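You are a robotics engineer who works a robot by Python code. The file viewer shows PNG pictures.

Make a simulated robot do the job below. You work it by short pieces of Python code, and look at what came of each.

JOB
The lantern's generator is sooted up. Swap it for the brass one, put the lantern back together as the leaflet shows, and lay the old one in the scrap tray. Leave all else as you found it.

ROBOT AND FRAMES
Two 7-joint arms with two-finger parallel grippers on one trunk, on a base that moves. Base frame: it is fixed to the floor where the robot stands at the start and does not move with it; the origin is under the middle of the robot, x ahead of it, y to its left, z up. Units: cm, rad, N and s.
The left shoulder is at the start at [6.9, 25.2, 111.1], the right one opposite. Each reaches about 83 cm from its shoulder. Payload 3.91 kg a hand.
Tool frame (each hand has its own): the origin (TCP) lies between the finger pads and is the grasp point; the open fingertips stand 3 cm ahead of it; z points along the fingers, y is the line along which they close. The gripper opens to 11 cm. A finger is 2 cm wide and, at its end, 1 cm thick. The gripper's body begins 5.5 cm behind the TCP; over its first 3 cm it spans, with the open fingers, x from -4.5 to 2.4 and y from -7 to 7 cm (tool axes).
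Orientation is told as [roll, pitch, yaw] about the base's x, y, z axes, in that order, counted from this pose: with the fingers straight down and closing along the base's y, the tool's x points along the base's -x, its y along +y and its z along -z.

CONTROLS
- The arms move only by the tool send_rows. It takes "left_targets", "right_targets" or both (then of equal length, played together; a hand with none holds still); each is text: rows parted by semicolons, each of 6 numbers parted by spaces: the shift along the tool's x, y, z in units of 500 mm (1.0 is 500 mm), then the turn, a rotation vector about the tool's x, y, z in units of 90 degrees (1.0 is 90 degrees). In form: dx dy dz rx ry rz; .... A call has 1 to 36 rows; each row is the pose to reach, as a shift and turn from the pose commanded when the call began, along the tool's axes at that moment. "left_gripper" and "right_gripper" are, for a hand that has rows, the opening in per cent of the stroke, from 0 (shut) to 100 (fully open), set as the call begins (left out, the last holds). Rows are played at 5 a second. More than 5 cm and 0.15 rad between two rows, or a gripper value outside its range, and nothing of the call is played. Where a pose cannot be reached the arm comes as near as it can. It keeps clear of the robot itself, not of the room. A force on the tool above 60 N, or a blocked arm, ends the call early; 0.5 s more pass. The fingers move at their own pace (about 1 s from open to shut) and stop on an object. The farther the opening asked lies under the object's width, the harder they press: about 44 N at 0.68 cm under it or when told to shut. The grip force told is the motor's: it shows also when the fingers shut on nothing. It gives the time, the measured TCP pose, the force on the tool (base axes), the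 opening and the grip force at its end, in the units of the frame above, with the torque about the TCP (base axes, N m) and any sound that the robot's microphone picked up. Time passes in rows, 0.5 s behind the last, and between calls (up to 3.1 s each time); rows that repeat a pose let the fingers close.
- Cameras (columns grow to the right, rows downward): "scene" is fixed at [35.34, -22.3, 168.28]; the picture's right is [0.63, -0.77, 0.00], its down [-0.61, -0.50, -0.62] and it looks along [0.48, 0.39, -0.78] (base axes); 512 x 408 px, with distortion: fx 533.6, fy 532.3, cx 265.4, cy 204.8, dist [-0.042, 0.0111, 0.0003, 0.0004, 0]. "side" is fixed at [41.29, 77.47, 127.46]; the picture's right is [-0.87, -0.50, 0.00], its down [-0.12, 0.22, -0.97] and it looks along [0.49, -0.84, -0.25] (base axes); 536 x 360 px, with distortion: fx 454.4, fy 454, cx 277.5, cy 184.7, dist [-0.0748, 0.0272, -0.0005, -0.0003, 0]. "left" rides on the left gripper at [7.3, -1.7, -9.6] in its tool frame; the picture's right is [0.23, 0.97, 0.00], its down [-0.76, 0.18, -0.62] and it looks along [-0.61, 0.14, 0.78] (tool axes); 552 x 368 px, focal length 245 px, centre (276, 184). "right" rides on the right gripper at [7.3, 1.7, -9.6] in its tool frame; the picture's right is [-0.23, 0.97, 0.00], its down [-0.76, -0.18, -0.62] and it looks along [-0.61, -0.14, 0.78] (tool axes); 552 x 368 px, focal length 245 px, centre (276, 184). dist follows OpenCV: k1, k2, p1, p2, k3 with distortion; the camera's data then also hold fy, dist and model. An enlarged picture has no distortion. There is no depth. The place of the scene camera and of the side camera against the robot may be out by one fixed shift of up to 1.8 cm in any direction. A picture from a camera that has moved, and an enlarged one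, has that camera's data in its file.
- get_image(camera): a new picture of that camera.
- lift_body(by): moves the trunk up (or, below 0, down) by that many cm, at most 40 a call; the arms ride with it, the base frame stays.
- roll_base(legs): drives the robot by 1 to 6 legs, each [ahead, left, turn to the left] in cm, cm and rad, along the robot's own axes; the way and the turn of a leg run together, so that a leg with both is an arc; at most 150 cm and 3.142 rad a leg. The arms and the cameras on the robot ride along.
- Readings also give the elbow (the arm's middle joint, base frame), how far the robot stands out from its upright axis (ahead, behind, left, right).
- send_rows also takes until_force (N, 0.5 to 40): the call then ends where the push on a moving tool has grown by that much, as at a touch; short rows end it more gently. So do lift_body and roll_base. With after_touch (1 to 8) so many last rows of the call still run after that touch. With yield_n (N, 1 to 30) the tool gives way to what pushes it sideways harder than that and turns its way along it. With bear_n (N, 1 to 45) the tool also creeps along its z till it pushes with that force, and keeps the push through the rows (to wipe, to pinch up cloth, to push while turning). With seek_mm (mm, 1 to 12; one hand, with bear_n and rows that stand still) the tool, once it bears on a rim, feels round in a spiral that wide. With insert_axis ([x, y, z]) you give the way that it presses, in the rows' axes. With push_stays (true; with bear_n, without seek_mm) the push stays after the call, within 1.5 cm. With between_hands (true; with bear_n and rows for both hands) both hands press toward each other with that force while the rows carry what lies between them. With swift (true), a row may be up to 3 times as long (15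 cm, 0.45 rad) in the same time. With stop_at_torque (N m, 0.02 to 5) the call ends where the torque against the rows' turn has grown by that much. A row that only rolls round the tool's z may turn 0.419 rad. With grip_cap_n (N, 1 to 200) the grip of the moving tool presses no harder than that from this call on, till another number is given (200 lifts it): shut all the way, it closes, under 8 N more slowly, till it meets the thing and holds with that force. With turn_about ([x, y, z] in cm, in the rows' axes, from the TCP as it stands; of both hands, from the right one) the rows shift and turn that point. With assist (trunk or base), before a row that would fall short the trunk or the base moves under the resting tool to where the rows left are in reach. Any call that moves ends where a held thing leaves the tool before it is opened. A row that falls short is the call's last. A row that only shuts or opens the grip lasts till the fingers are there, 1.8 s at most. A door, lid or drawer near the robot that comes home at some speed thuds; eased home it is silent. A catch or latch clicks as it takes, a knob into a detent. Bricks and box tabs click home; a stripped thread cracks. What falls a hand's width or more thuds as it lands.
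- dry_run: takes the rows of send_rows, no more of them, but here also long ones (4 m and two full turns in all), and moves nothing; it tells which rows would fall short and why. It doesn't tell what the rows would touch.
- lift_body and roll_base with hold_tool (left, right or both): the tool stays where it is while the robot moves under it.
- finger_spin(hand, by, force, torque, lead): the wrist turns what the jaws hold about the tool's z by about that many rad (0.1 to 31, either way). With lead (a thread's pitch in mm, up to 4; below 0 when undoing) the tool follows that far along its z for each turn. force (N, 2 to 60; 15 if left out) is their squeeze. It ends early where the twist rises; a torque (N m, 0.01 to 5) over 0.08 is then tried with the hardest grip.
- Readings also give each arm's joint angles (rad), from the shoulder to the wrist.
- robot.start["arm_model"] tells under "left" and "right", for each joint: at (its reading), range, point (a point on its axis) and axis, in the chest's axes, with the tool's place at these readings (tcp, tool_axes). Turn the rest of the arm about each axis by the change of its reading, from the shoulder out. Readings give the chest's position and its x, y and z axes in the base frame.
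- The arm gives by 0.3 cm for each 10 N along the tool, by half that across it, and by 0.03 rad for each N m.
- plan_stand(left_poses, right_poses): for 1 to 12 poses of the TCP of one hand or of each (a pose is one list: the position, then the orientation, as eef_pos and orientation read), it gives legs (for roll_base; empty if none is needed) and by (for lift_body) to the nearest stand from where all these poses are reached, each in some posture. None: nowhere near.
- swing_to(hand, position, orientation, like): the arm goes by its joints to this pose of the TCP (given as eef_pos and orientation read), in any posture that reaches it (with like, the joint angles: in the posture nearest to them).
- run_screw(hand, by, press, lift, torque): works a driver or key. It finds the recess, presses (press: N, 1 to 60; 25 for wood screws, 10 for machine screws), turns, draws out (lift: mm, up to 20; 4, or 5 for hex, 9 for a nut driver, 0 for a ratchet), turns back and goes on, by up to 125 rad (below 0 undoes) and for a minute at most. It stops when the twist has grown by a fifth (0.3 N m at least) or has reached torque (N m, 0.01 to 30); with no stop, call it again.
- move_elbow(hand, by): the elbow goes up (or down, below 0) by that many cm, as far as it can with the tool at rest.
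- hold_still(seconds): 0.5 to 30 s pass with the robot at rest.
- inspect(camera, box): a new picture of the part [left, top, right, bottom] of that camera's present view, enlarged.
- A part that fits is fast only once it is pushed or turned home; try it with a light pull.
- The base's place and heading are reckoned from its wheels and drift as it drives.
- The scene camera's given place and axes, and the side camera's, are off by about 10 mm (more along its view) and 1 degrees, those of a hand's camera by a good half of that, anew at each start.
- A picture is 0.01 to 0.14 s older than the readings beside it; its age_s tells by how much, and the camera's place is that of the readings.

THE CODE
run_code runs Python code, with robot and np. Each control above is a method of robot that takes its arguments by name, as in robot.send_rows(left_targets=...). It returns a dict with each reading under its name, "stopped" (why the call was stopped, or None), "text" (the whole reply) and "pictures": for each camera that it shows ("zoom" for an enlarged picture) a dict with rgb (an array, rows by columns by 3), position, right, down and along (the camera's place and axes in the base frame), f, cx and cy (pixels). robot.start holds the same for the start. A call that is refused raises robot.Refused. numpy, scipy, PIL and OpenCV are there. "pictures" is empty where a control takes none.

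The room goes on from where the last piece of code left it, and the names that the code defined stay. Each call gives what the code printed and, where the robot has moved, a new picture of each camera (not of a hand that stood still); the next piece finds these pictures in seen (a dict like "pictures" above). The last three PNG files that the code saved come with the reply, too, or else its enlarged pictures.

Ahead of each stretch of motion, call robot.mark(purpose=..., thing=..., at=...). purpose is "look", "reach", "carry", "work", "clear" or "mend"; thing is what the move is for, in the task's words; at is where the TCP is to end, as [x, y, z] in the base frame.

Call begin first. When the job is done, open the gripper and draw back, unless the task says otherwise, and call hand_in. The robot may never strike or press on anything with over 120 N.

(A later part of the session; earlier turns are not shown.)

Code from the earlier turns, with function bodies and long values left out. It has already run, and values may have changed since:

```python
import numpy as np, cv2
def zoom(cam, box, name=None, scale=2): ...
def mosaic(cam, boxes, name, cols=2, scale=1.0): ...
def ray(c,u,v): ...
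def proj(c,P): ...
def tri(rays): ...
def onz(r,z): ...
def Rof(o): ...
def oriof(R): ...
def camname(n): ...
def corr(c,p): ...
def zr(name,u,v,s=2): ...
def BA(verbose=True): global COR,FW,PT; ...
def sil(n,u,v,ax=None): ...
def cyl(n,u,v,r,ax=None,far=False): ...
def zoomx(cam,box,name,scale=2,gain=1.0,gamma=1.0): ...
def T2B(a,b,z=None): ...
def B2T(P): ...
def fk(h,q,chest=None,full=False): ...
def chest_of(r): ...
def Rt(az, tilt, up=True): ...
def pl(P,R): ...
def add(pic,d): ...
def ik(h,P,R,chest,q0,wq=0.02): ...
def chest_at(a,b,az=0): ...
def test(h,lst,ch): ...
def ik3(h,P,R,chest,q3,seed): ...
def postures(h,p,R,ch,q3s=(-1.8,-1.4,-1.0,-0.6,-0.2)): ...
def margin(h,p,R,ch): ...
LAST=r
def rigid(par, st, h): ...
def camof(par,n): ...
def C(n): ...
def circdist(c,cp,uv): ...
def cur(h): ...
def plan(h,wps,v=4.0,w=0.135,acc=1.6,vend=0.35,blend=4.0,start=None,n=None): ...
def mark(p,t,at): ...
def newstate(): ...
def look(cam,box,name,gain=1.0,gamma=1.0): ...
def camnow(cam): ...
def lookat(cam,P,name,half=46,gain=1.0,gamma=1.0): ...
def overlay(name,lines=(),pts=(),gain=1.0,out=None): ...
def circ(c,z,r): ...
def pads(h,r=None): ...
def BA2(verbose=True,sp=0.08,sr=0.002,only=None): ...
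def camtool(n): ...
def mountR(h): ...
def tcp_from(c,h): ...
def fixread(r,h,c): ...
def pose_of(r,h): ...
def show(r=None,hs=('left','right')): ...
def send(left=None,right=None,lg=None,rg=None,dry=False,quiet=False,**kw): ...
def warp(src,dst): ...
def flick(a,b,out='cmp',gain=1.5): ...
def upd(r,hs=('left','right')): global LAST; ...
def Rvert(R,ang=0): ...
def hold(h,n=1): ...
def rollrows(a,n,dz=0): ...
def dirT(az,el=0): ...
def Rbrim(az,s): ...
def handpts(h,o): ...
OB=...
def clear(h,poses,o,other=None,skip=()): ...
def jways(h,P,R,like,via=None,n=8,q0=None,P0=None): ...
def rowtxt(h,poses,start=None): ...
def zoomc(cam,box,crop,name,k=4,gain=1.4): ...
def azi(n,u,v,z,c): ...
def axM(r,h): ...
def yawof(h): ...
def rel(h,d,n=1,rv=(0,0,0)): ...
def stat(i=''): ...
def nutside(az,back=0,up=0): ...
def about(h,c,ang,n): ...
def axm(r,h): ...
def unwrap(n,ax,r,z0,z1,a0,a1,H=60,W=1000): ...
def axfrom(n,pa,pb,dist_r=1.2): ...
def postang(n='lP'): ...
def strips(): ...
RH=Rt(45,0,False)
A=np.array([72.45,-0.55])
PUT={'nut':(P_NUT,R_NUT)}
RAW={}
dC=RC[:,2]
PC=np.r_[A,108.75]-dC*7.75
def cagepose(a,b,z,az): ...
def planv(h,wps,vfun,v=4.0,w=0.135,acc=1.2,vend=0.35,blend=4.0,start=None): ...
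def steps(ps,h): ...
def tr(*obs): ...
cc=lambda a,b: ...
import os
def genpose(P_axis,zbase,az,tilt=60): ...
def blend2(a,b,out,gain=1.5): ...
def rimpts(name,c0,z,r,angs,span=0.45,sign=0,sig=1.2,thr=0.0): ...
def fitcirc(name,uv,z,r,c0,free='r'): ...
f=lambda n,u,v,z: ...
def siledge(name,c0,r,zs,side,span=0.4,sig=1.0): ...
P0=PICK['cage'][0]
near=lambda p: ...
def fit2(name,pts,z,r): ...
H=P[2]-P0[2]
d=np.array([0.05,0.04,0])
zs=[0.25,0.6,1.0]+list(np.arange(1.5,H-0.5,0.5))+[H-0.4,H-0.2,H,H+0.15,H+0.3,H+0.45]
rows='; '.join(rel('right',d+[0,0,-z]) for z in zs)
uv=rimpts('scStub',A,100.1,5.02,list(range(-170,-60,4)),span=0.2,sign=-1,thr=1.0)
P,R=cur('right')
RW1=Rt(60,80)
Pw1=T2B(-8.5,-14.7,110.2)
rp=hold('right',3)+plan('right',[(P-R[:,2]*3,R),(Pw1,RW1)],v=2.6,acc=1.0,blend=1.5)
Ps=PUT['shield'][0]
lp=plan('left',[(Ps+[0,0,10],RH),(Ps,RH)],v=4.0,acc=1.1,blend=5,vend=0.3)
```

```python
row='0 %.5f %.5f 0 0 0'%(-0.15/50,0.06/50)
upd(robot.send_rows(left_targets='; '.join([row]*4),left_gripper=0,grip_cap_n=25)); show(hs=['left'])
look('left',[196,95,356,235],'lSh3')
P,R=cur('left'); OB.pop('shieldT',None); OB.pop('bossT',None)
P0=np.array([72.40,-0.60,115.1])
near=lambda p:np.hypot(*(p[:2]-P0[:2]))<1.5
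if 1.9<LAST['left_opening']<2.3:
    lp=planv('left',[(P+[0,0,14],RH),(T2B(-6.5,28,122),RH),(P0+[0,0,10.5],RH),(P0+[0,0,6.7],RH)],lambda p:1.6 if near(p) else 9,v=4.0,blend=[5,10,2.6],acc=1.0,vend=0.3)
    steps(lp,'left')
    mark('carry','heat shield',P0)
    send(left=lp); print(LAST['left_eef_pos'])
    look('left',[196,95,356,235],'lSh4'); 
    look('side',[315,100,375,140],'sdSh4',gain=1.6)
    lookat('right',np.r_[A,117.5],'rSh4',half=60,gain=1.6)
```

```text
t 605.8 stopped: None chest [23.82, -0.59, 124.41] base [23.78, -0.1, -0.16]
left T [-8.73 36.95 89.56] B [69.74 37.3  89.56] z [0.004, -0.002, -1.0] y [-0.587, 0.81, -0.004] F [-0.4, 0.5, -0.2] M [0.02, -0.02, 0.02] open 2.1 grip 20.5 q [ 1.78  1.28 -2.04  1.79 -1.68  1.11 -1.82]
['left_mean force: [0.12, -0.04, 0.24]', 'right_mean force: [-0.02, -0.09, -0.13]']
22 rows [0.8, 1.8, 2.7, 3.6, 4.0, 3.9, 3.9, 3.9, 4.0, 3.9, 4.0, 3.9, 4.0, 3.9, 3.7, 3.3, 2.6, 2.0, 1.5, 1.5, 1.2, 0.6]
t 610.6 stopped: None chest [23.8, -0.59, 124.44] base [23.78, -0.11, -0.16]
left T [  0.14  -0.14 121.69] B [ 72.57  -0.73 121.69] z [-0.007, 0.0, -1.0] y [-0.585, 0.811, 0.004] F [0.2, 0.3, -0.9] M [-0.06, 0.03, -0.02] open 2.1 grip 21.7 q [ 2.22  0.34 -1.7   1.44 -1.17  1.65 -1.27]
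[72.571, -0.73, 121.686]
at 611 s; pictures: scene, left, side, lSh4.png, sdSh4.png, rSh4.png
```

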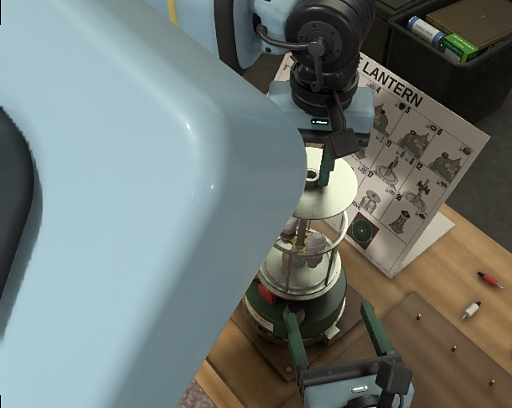

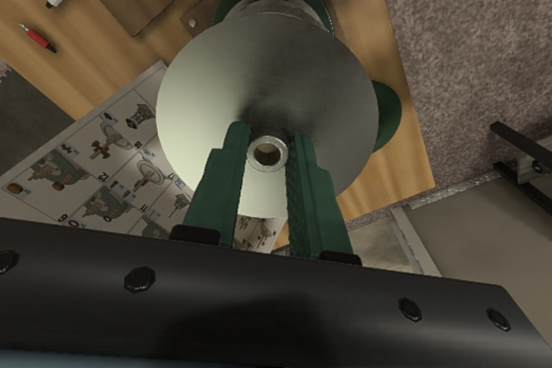

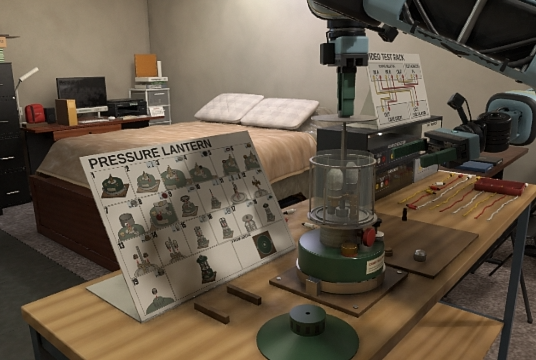

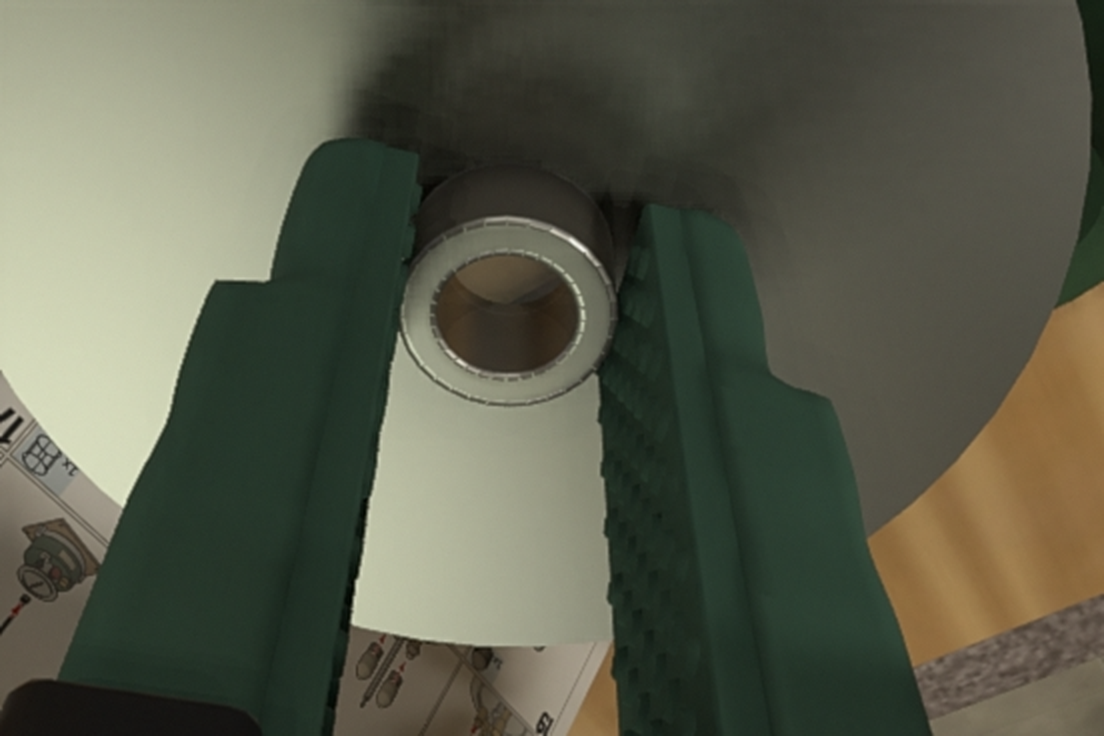

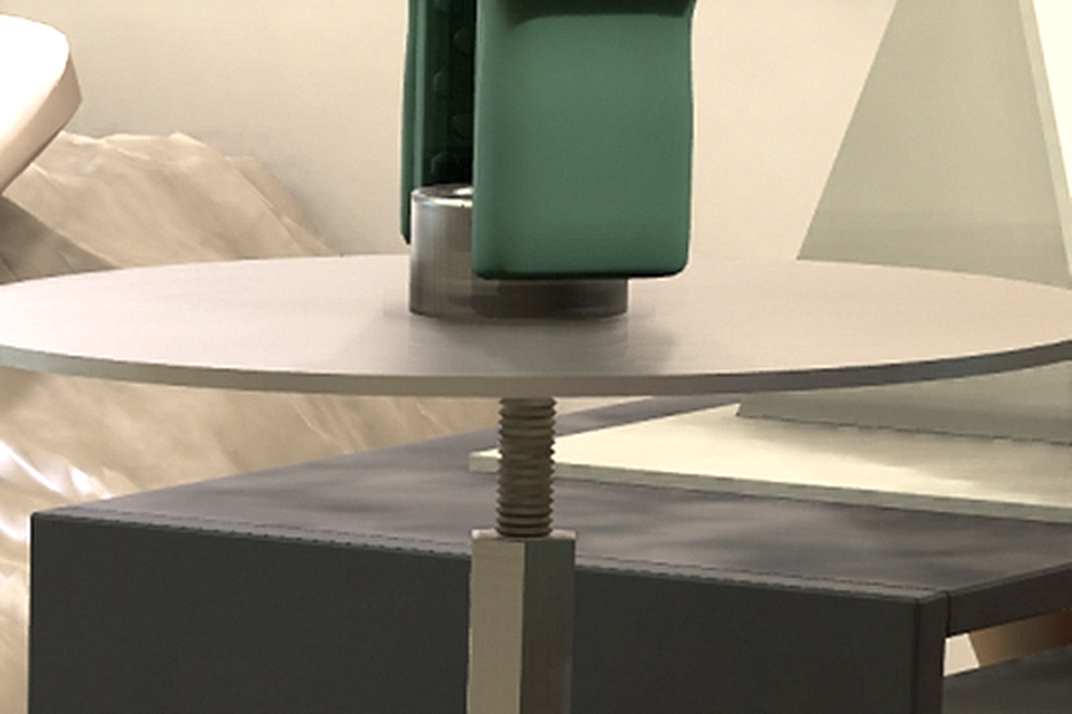

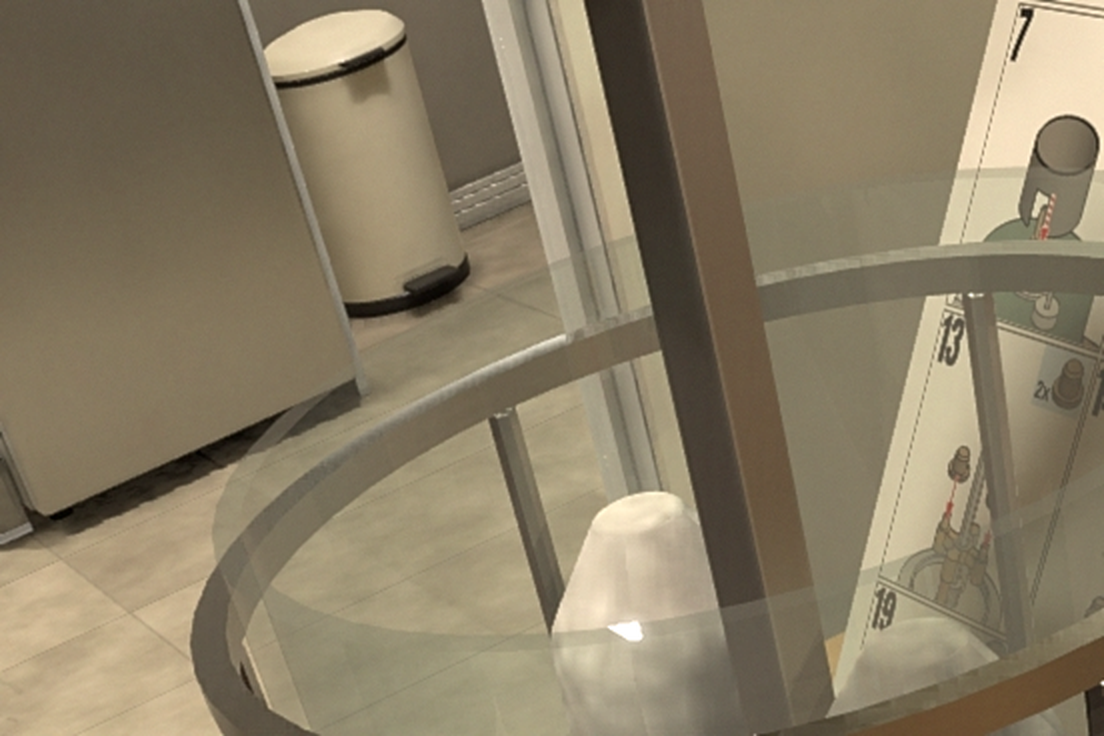

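```python
zs_=sil('sdSh4',410,309,A)[1]*0.5+sil('sdSh4',628,309,A)[1]*0.5; print(zs_, sil('sdSh4',519,309,A), sil('sdSh4',523.5,540,A))
lookat('scene',np.r_[A,118],'scSh4',half=55,gain=1.0)
uv=rimpts('scSh4',A,zs_,6.0,list(range(-175,30,3)),span=0.35,sign=-1,thr=0.8); print(len(uv),fitcirc('scSh4',uv,zs_,6.0,A,'r'))
overlay('scSh4',[circ(A,zs_,6.0),circ(A,zs_+1.1,1.1)],out='o1')
```

```text
118.27871200739958 [ -0.15 118.28] [ -0.03 115.92]
54 (array([72.65, -0.8 ,  5.92]), 0.005192965593710408)
at 611 s; pictures: scSh4.png, o1.png
```

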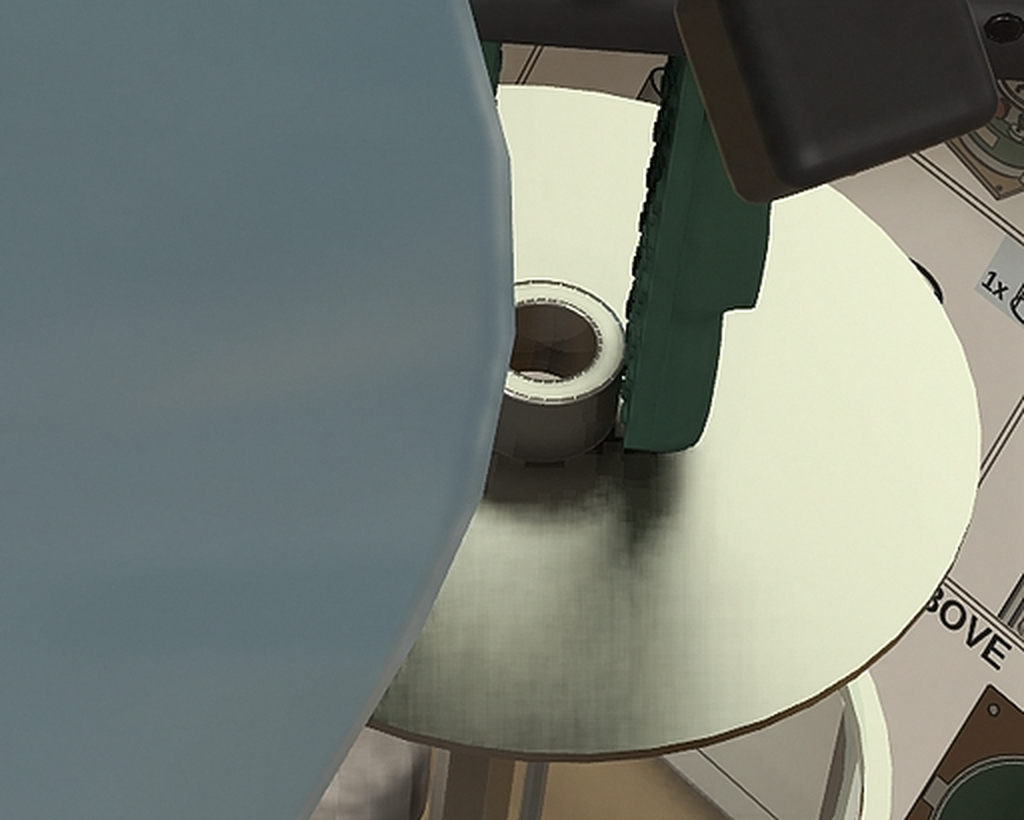

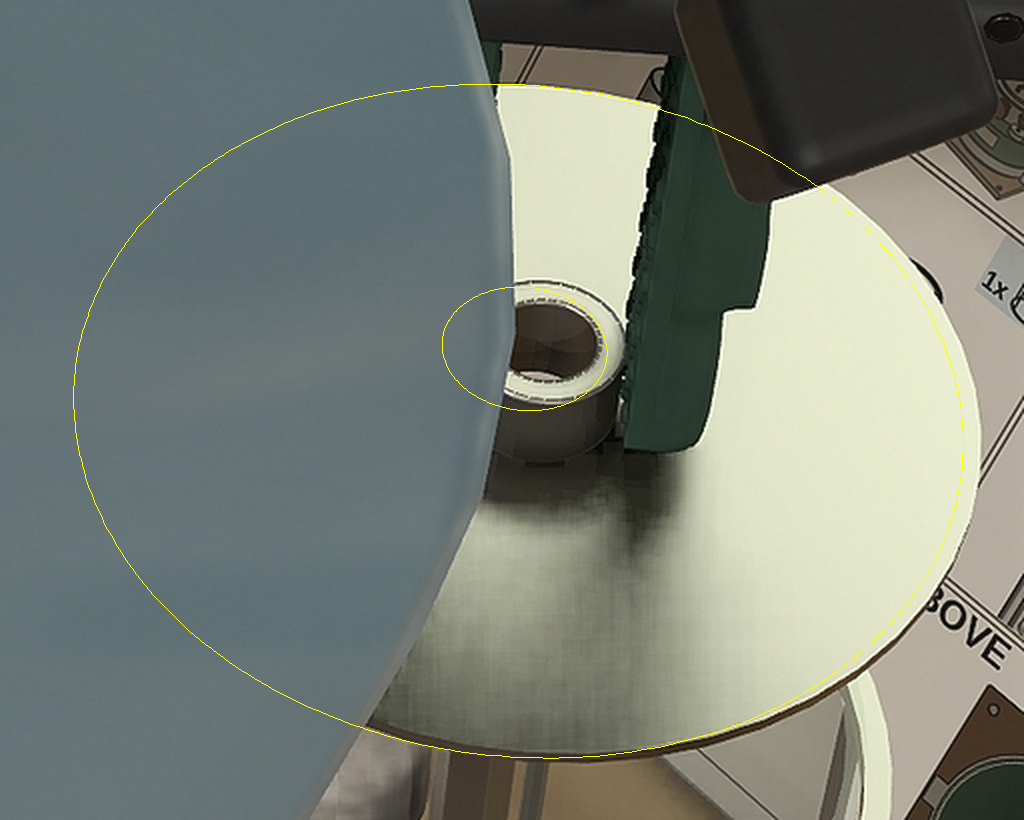

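```python
P,R=cur('left'); H=P[2]-115.03
d=np.array([-0.19,0.17,0])
zs=[0.15,0.4,0.8,1.2,1.6,2.0,2.4,2.8]+list(np.arange(3.3,H-0.5,0.5))+[H-0.4,H-0.2,H,H+0.15,H+0.3]
rows='; '.join(rel('left',d*min(1,k/2)+[0,0,-z]) for k,z in enumerate(zs,1)); print(len(zs))
upd(robot.send_rows(left_targets=rows,until_force=2.5)); show(hs=['left']); print(LAST['left_eef_pos'],RAW['shield'])
look('left',[196,95,356,235],'lSh5'); blend2('lSh1','lSh5','c1',1.1)
look('side',[299,130,391,192],'sdSh5',gain=1.7); blend2('sdSh1','sdSh5','c2',1.5); os.utime('c1.png')
```

```text
19
t 615.0 stopped: stopped in row 19 (left hand): the force on the tool changed by as much as was asked; the commanded pose now lies on the row's line, as far along as the tool got chest [23.97, -0.66, 124.3] base [23.78, -0.11, -0.16]
left T [  0.09   0.06 115.08] B [ 72.56  -0.52 115.08] z [-0.005, -0.001, -1.0] y [-0.585, 0.811, 0.002] F [-0.1, 0.0, -0.8] M [-0.02, 0.03, -0.05] open 2.1 grip 21.6 q [ 2.15  0.37 -1.77  1.54 -1.23  1.52 -1.22]
["stopped in row 19 (left hand): the force on the tool changed by as much as was asked; the commanded pose now lies on the row's line, as far along as the tool got"]
[72.56, -0.524, 115.078] ([72.355, -0.616, 115.096], [-0.003, 0.002, 0.62])
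at 615 s; pictures: scene, left, side, sdSh5.png, c2.png, c1.png
```

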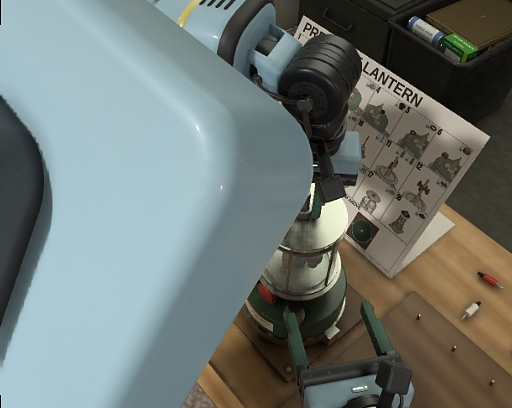

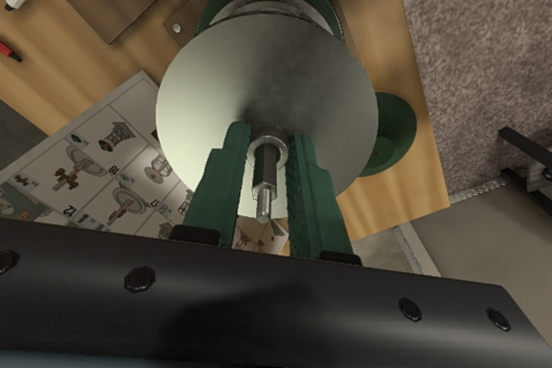

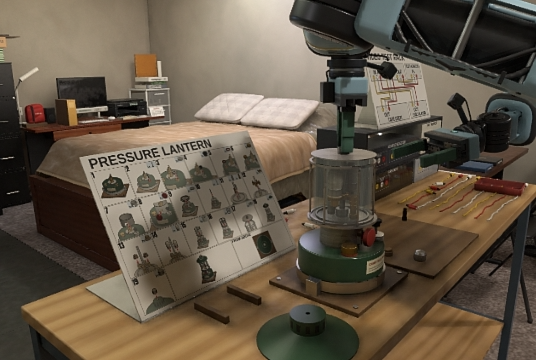

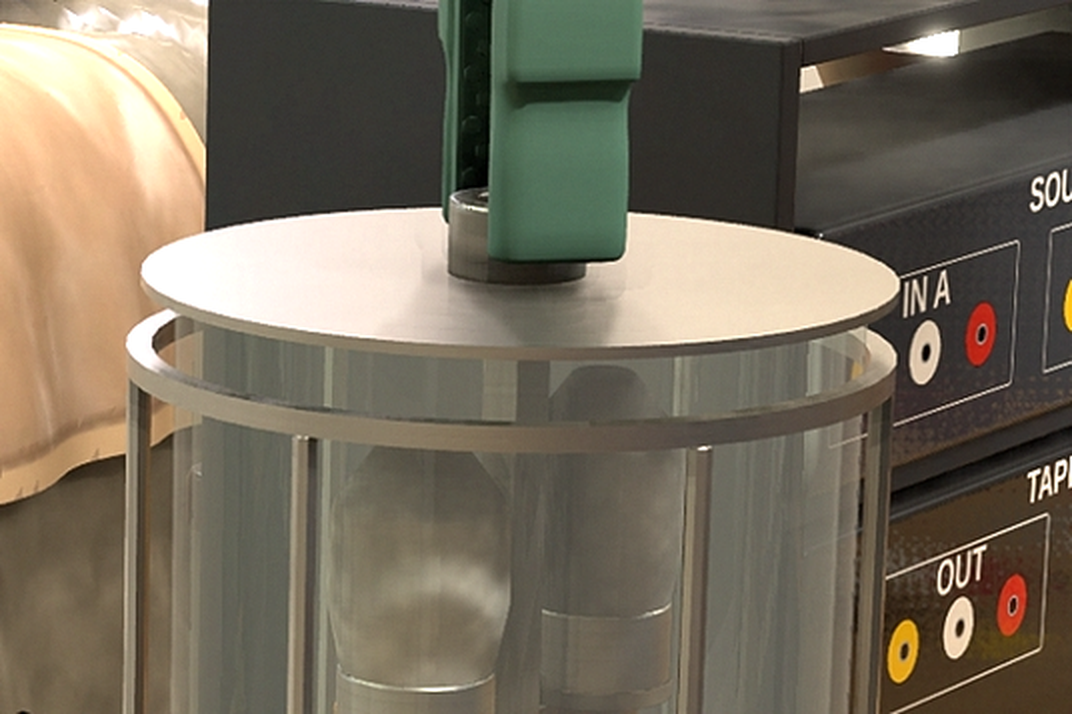

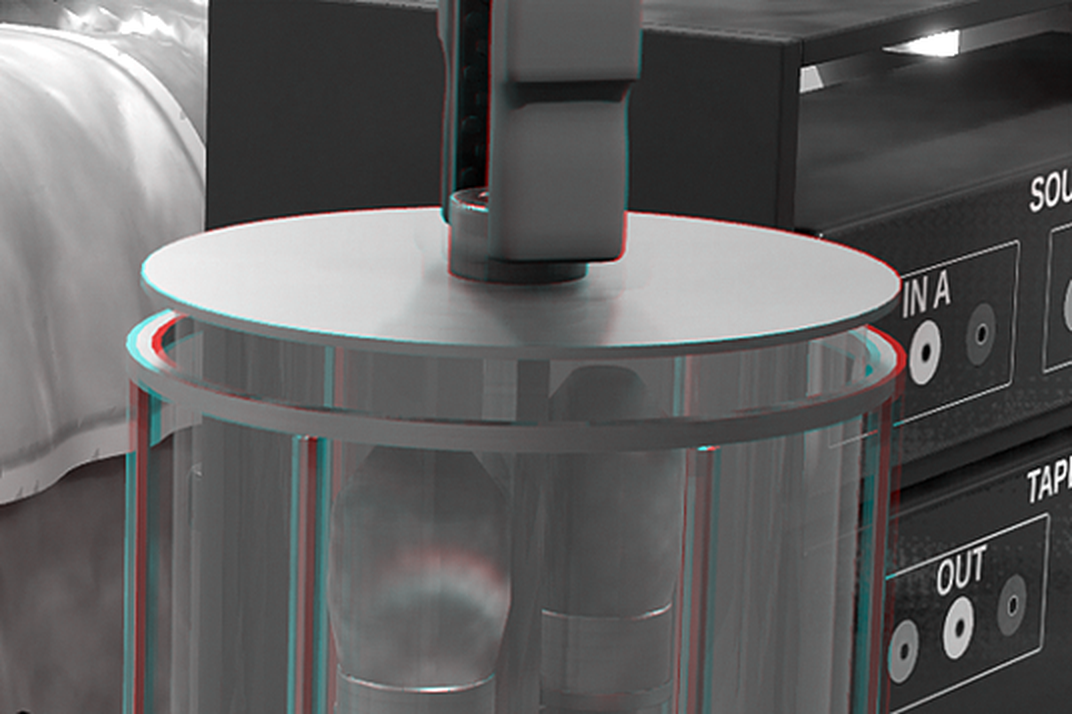

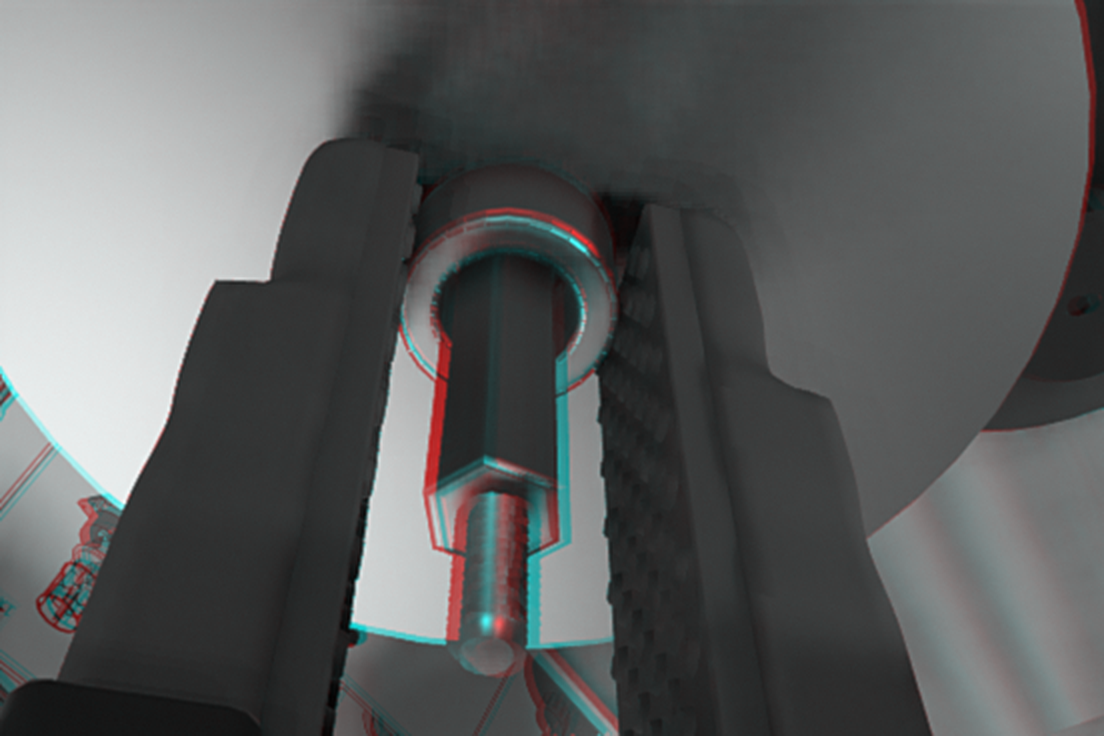

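```python
P,R=cur('left'); OB['shield']=(0,0,6.0,111.4,111.7); OB['boss']=(0,0,1.1,111.7,112.85)
Ph=PUT['hood'][0]+[0,0,0.03]
lp=hold('left',3)+plan('left',[(P+[0,0,8.2],RH),(T2B(-5.5,16,122),RH),(Ph+[0,0,9],RH),(Ph,RH)],v=4.2,acc=1.2,blend=[3,7,4],vend=0.3)
clear('left',lp,7.7,[cur('right')]); steps(lp,'left')
mark('clear','heat shield',P+[0,0,8]); mark('reach','hood',Ph)
send(left=lp,lg=70); print(LAST['left_eef_pos'],RAW['hoodput'])
lookat('left',cur('left')[0]+[0,0,-1.7],'lHood2',half=90); blend2('lHoodPut','lHood2','c1',1.6)
lookat('right',np.r_[A,112],'rShield2',half=110,gain=1.6)
```

```text
{'tank': (5.8, 20), 'post': (2.6, 7), 'hoodT': (0.6, 20), 'crownT': (1.2, 20), 'mantleL': (2.7, 0), 'mantleR': (2.8, 2), 'globe': (0.7, 2), 'cage': (1.6, 2), 'shield': (0.4, 2), 'boss': (2.8, 0), 'table': (2.3, 20)}
21 rows [0.0, 0.0, 0.0, 0.8, 1.9, 3.0, 2.7, 3.8, 4.0, 3.7, 3.3, 3.4, 3.9, 4.0, 4.0, 3.9, 3.3, 2.6, 1.9, 1.3, 0.6]
t 620.4 stopped: None chest [23.87, -0.63, 124.41] base [23.78, -0.1, -0.16]
left T [-6.95 20.39 92.31] B [68.85 20.67 92.31] z [0.003, 0.005, -1.0] y [-0.586, 0.811, 0.003] F [-0.9, 0.5, -0.7] M [0.02, -0.02, 0.0] open 7.67 grip 0.0 q [ 1.82  0.95 -2.01  1.94 -1.72  1.18 -1.34]
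[68.851, 20.672, 92.314] ([68.989, 20.621, 91.995], [0.003, 0.003, 0.621])
at 620 s; pictures: scene, left, side, lHood2.png, c1.png, rShield2.png
```

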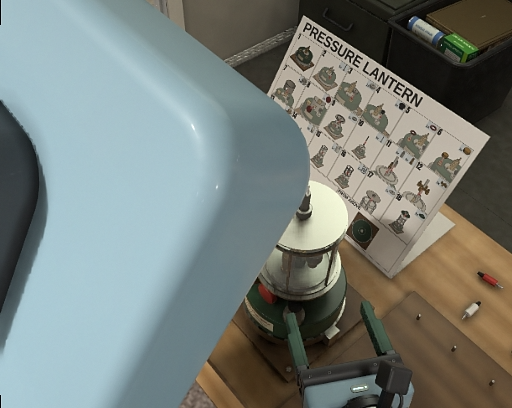

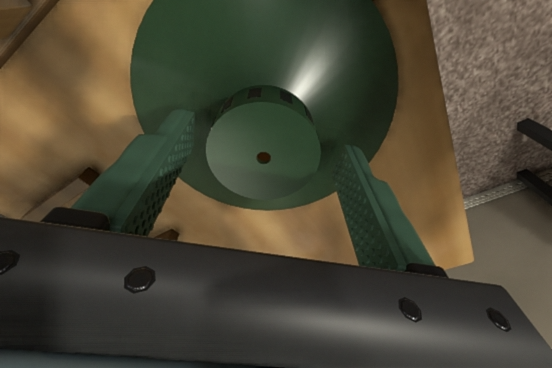

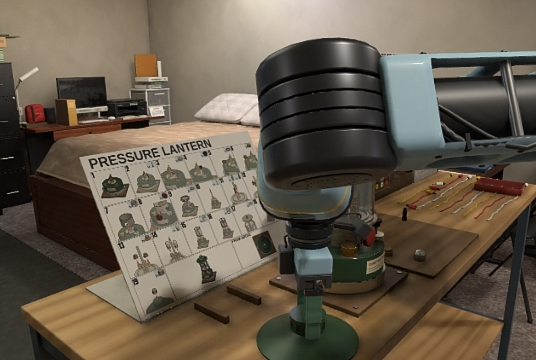

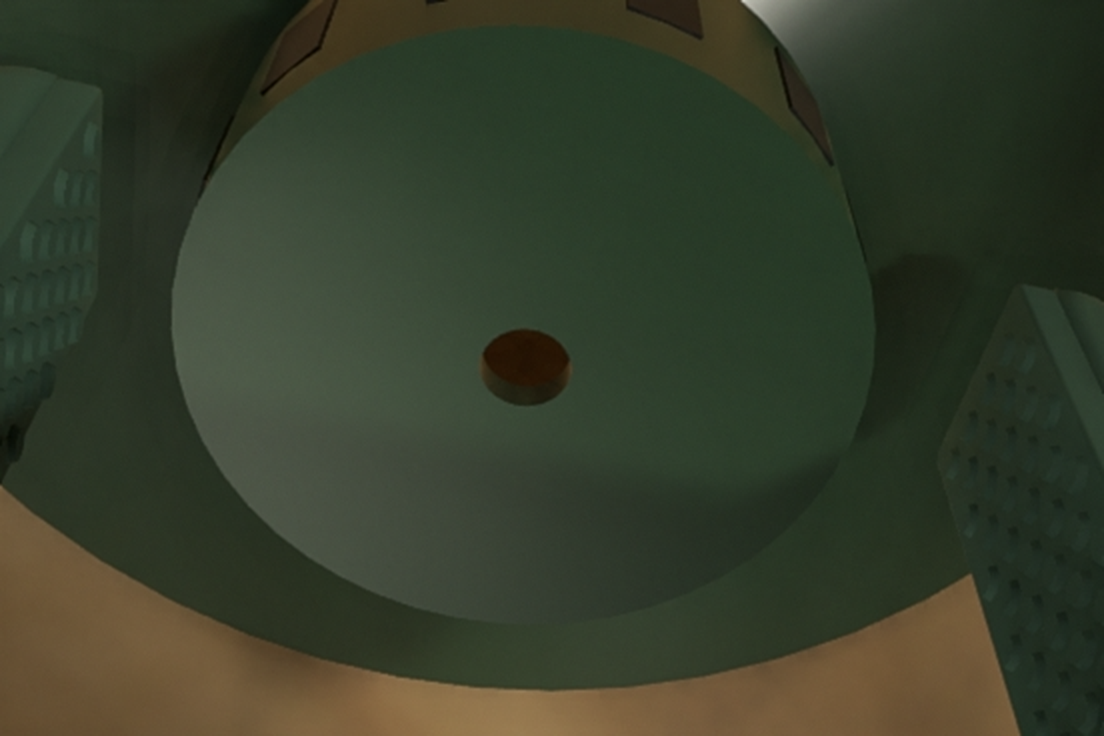

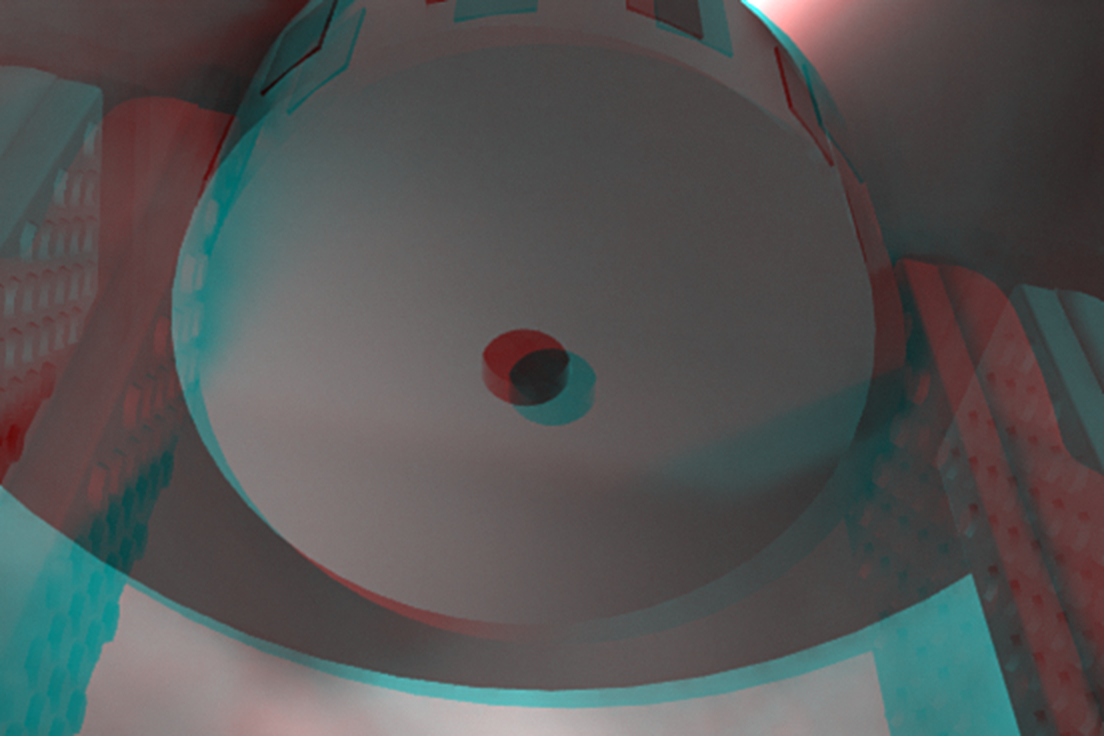

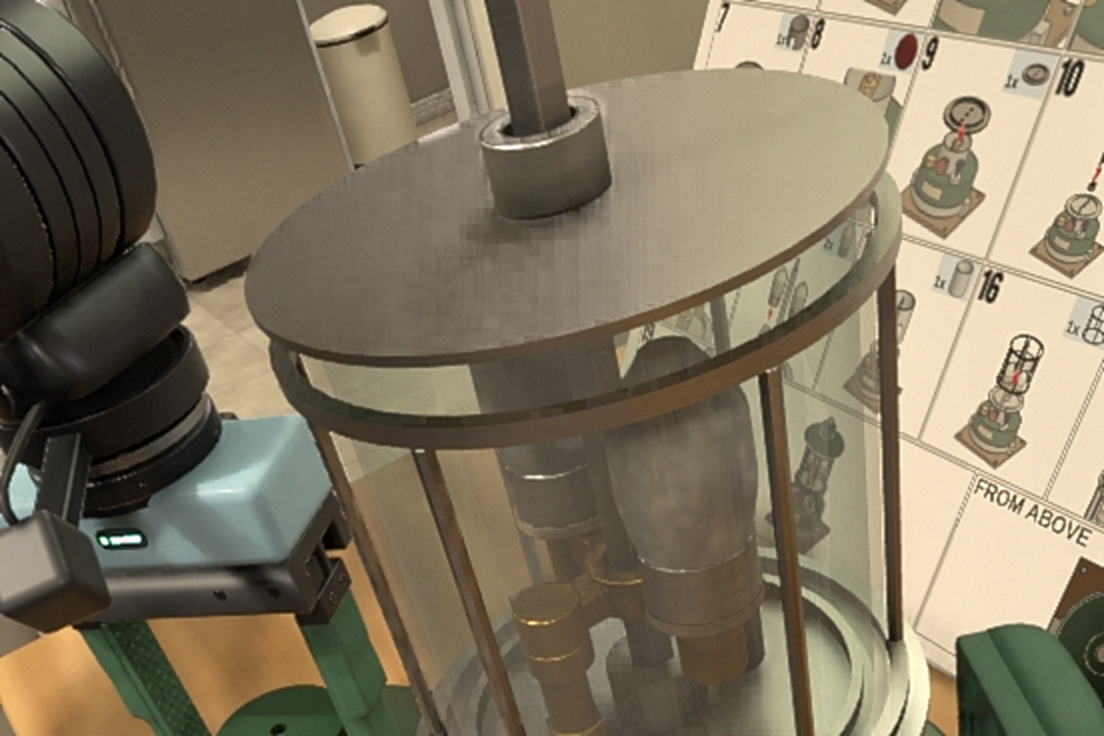

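```python
def intool(name,u,v,dz,hand='left'):
    """point on a ray, at tool-z = dz, in the tool frame of that picture's moment"""
    c=C(name); o,d=zr(name,u,v); P,R=TOOL[name]
    o=R.T@(o-P); d=R.T@d; return o+d*(dz-o[2])/d[2]
TOOL={'lHood2':cur('left')}
P,R=cur('left'); hole=onz(zr('lHood2',526,367),90.55); print('hole',hole,R.T@(hole-P), 'put',onz(zr('lHoodPut',553,387),90.52))
d=R.T@(hole-P); row='%.5f %.5f %.5f 0 0 0'%(d[0]/50,d[1]/50,0.2/50)
upd(robot.send_rows(left_targets='; '.join([row]*4),left_gripper=0,grip_cap_n=25)); show(hs=['left'])
look('left',[176,95,356,215],'lHood3',gain=1.4); TOOL['lHood3']=cur('left')
P,R=cur('left'); OB.pop('hoodT',None); OB.pop('crownT',None)
P0=np.array([72.44,-0.55,117.75])
near=lambda p:np.hypot(*(p[:2]-P0[:2]))<1.5
if 5.3<LAST['left_opening']<5.7:
    lp=planv('left',[(P+[0,0,14],RH),(T2B(-6,17.5,125),RH),(P0+[0,0,9.6],RH),(P0+[0,0,5.0],RH)],lambda p:1.6 if near(p) else 9,v=4.0,blend=[5,8,2.6],acc=1.0,vend=0.3)
    steps(lp,'left')
    print([(round(float(np.hypot(*B2T(p)[:2])),1),round(float(p[2]-6.1),1)) for p,_ in lp])
    r=send(left=lp,dry=True)
```

```text
hole [69.04 20.54 90.55] [-0.06 -0.22  1.76] put [69.   20.63 90.52]
t 621.7 stopped: None chest [23.87, -0.63, 124.41] base [23.78, -0.11, -0.16]
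left T [-6.76 20.54 91.95] B [69.06 20.78 91.95] z [0.001, 0.005, -1.0] y [-0.584, 0.812, 0.004] F [0.1, 0.3, -0.4] M [-0.03, -0.02, 0.01] open 5.5 grip 13.4 q [ 1.82  0.94 -2.01  1.93 -1.72  1.18 -1.34]
['left_mean force: [0.29, 0.28, 0.05]', 'right_mean force: [-0.03, 0.04, -0.08]']
20 rows [0.8, 1.6, 2.6, 3.4, 3.9, 3.8, 3.9, 3.8, 3.8, 3.8, 3.8, 3.7, 3.3, 2.7, 2.2, 1.6, 1.4, 1.5, 1.1, 0.6]
[(21.6, 86.6), (21.6, 88.2), (21.6, 90.8), (21.6, 94.2), (21.5, 98.1), (21.2, 101.8), (20.7, 105.7), (20.1, 109.4), (19.3, 113.1), (17.5, 116.5), (14.5, 118.8), (10.9, 119.9), (7.6, 120.3), (4.9, 120.6), (2.7, 120.9), (1.1, 120.9), (0.1, 119.8), (0.0, 118.3), (0.0, 117.2), (0.0, 116.7)]
dry 20 every row is in reach
at 622 s; pictures: scene, left, side, lHood3.png
```

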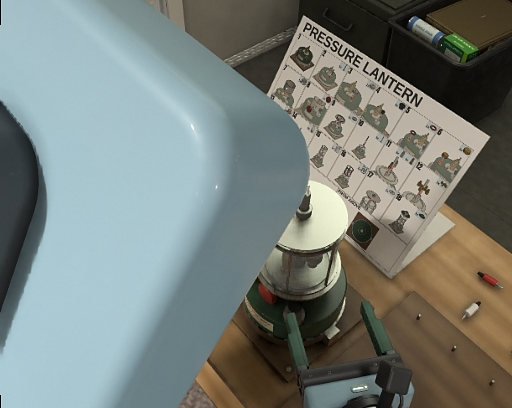

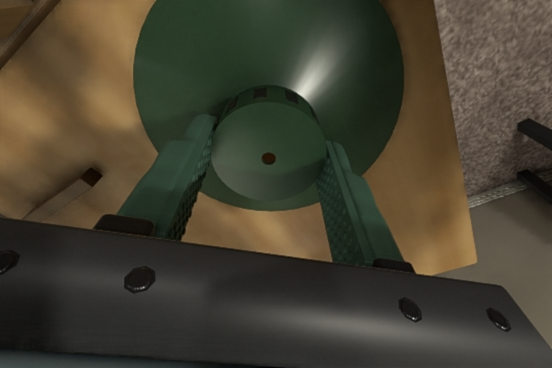

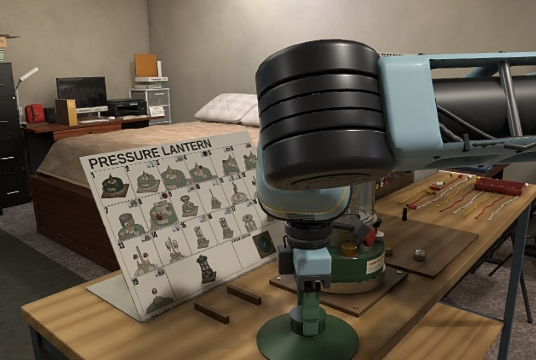

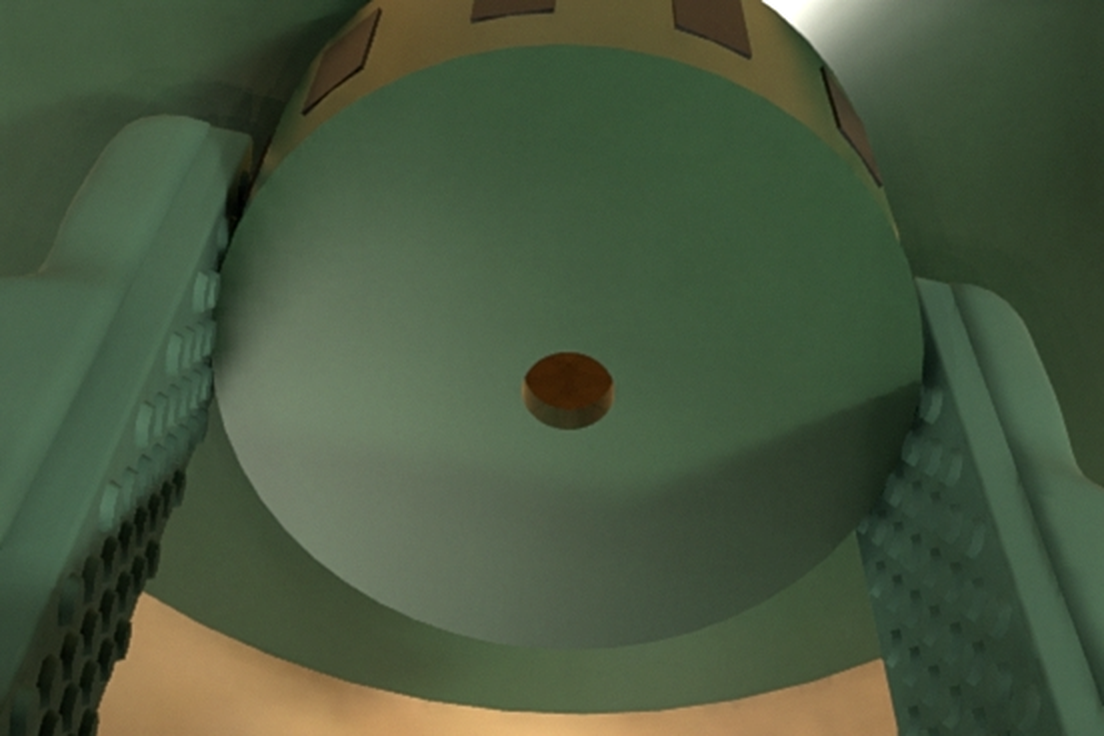

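```python
mark('carry','hood',P0)
send(left=lp); print(LAST['left_eef_pos'])
look('side',[299,91,391,153],'sdHood4',gain=1.5)
lookat('scene',np.r_[A,118],'scHood4',half=60,gain=1.6)
lookat('right',np.r_[A,115],'rHood4',half=110,gain=1.8)
zt=cur('left')[0][2]-1.48
print('crown now',[siledge('sdHood4',A,2.8,[zt-0.6-0.0,zt-1.6],s,span=0.4)[0] for s in(-1,1)],'start',[siledge('sdHood1',A,2.8,[115.67,114.67],s,span=0.4)[0] for s in(-1,1)])
uv=rimpts('scHood4',A,zt-4.32,8.0,list(range(-175,30,3)),span=0.45,sign=0,thr=0.5); print(len(uv),fitcirc('scHood4',uv,zt-4.32,8.0,A,'r'))
```

```text
t 626.2 stopped: None chest [23.95, -0.64, 124.24] base [23.78, -0.11, -0.16]
left T [ -0.04  -0.27 122.83] B [ 72.38  -0.83 122.83] z [-0.002, -0.004, -1.0] y [-0.586, 0.81, -0.002] F [-0.4, -0.3, -1.1] M [-0.02, -0.01, 0.01] open 5.5 grip 22.4 q [ 2.25  0.34 -1.7   1.43 -1.14  1.66 -1.27]
[72.379, -0.835, 122.83]
crown now [[-0.4, -0.32], [0.3, 0.31]] start [[0.01, -0.03], [-0.04, -0.01]]
18 (array([72.09, -0.73,  8.2 ]), 0.024073195080245746)
at 626 s; pictures: scene, left, side, sdHood4.png, scHood4.png, rHood4.png
```

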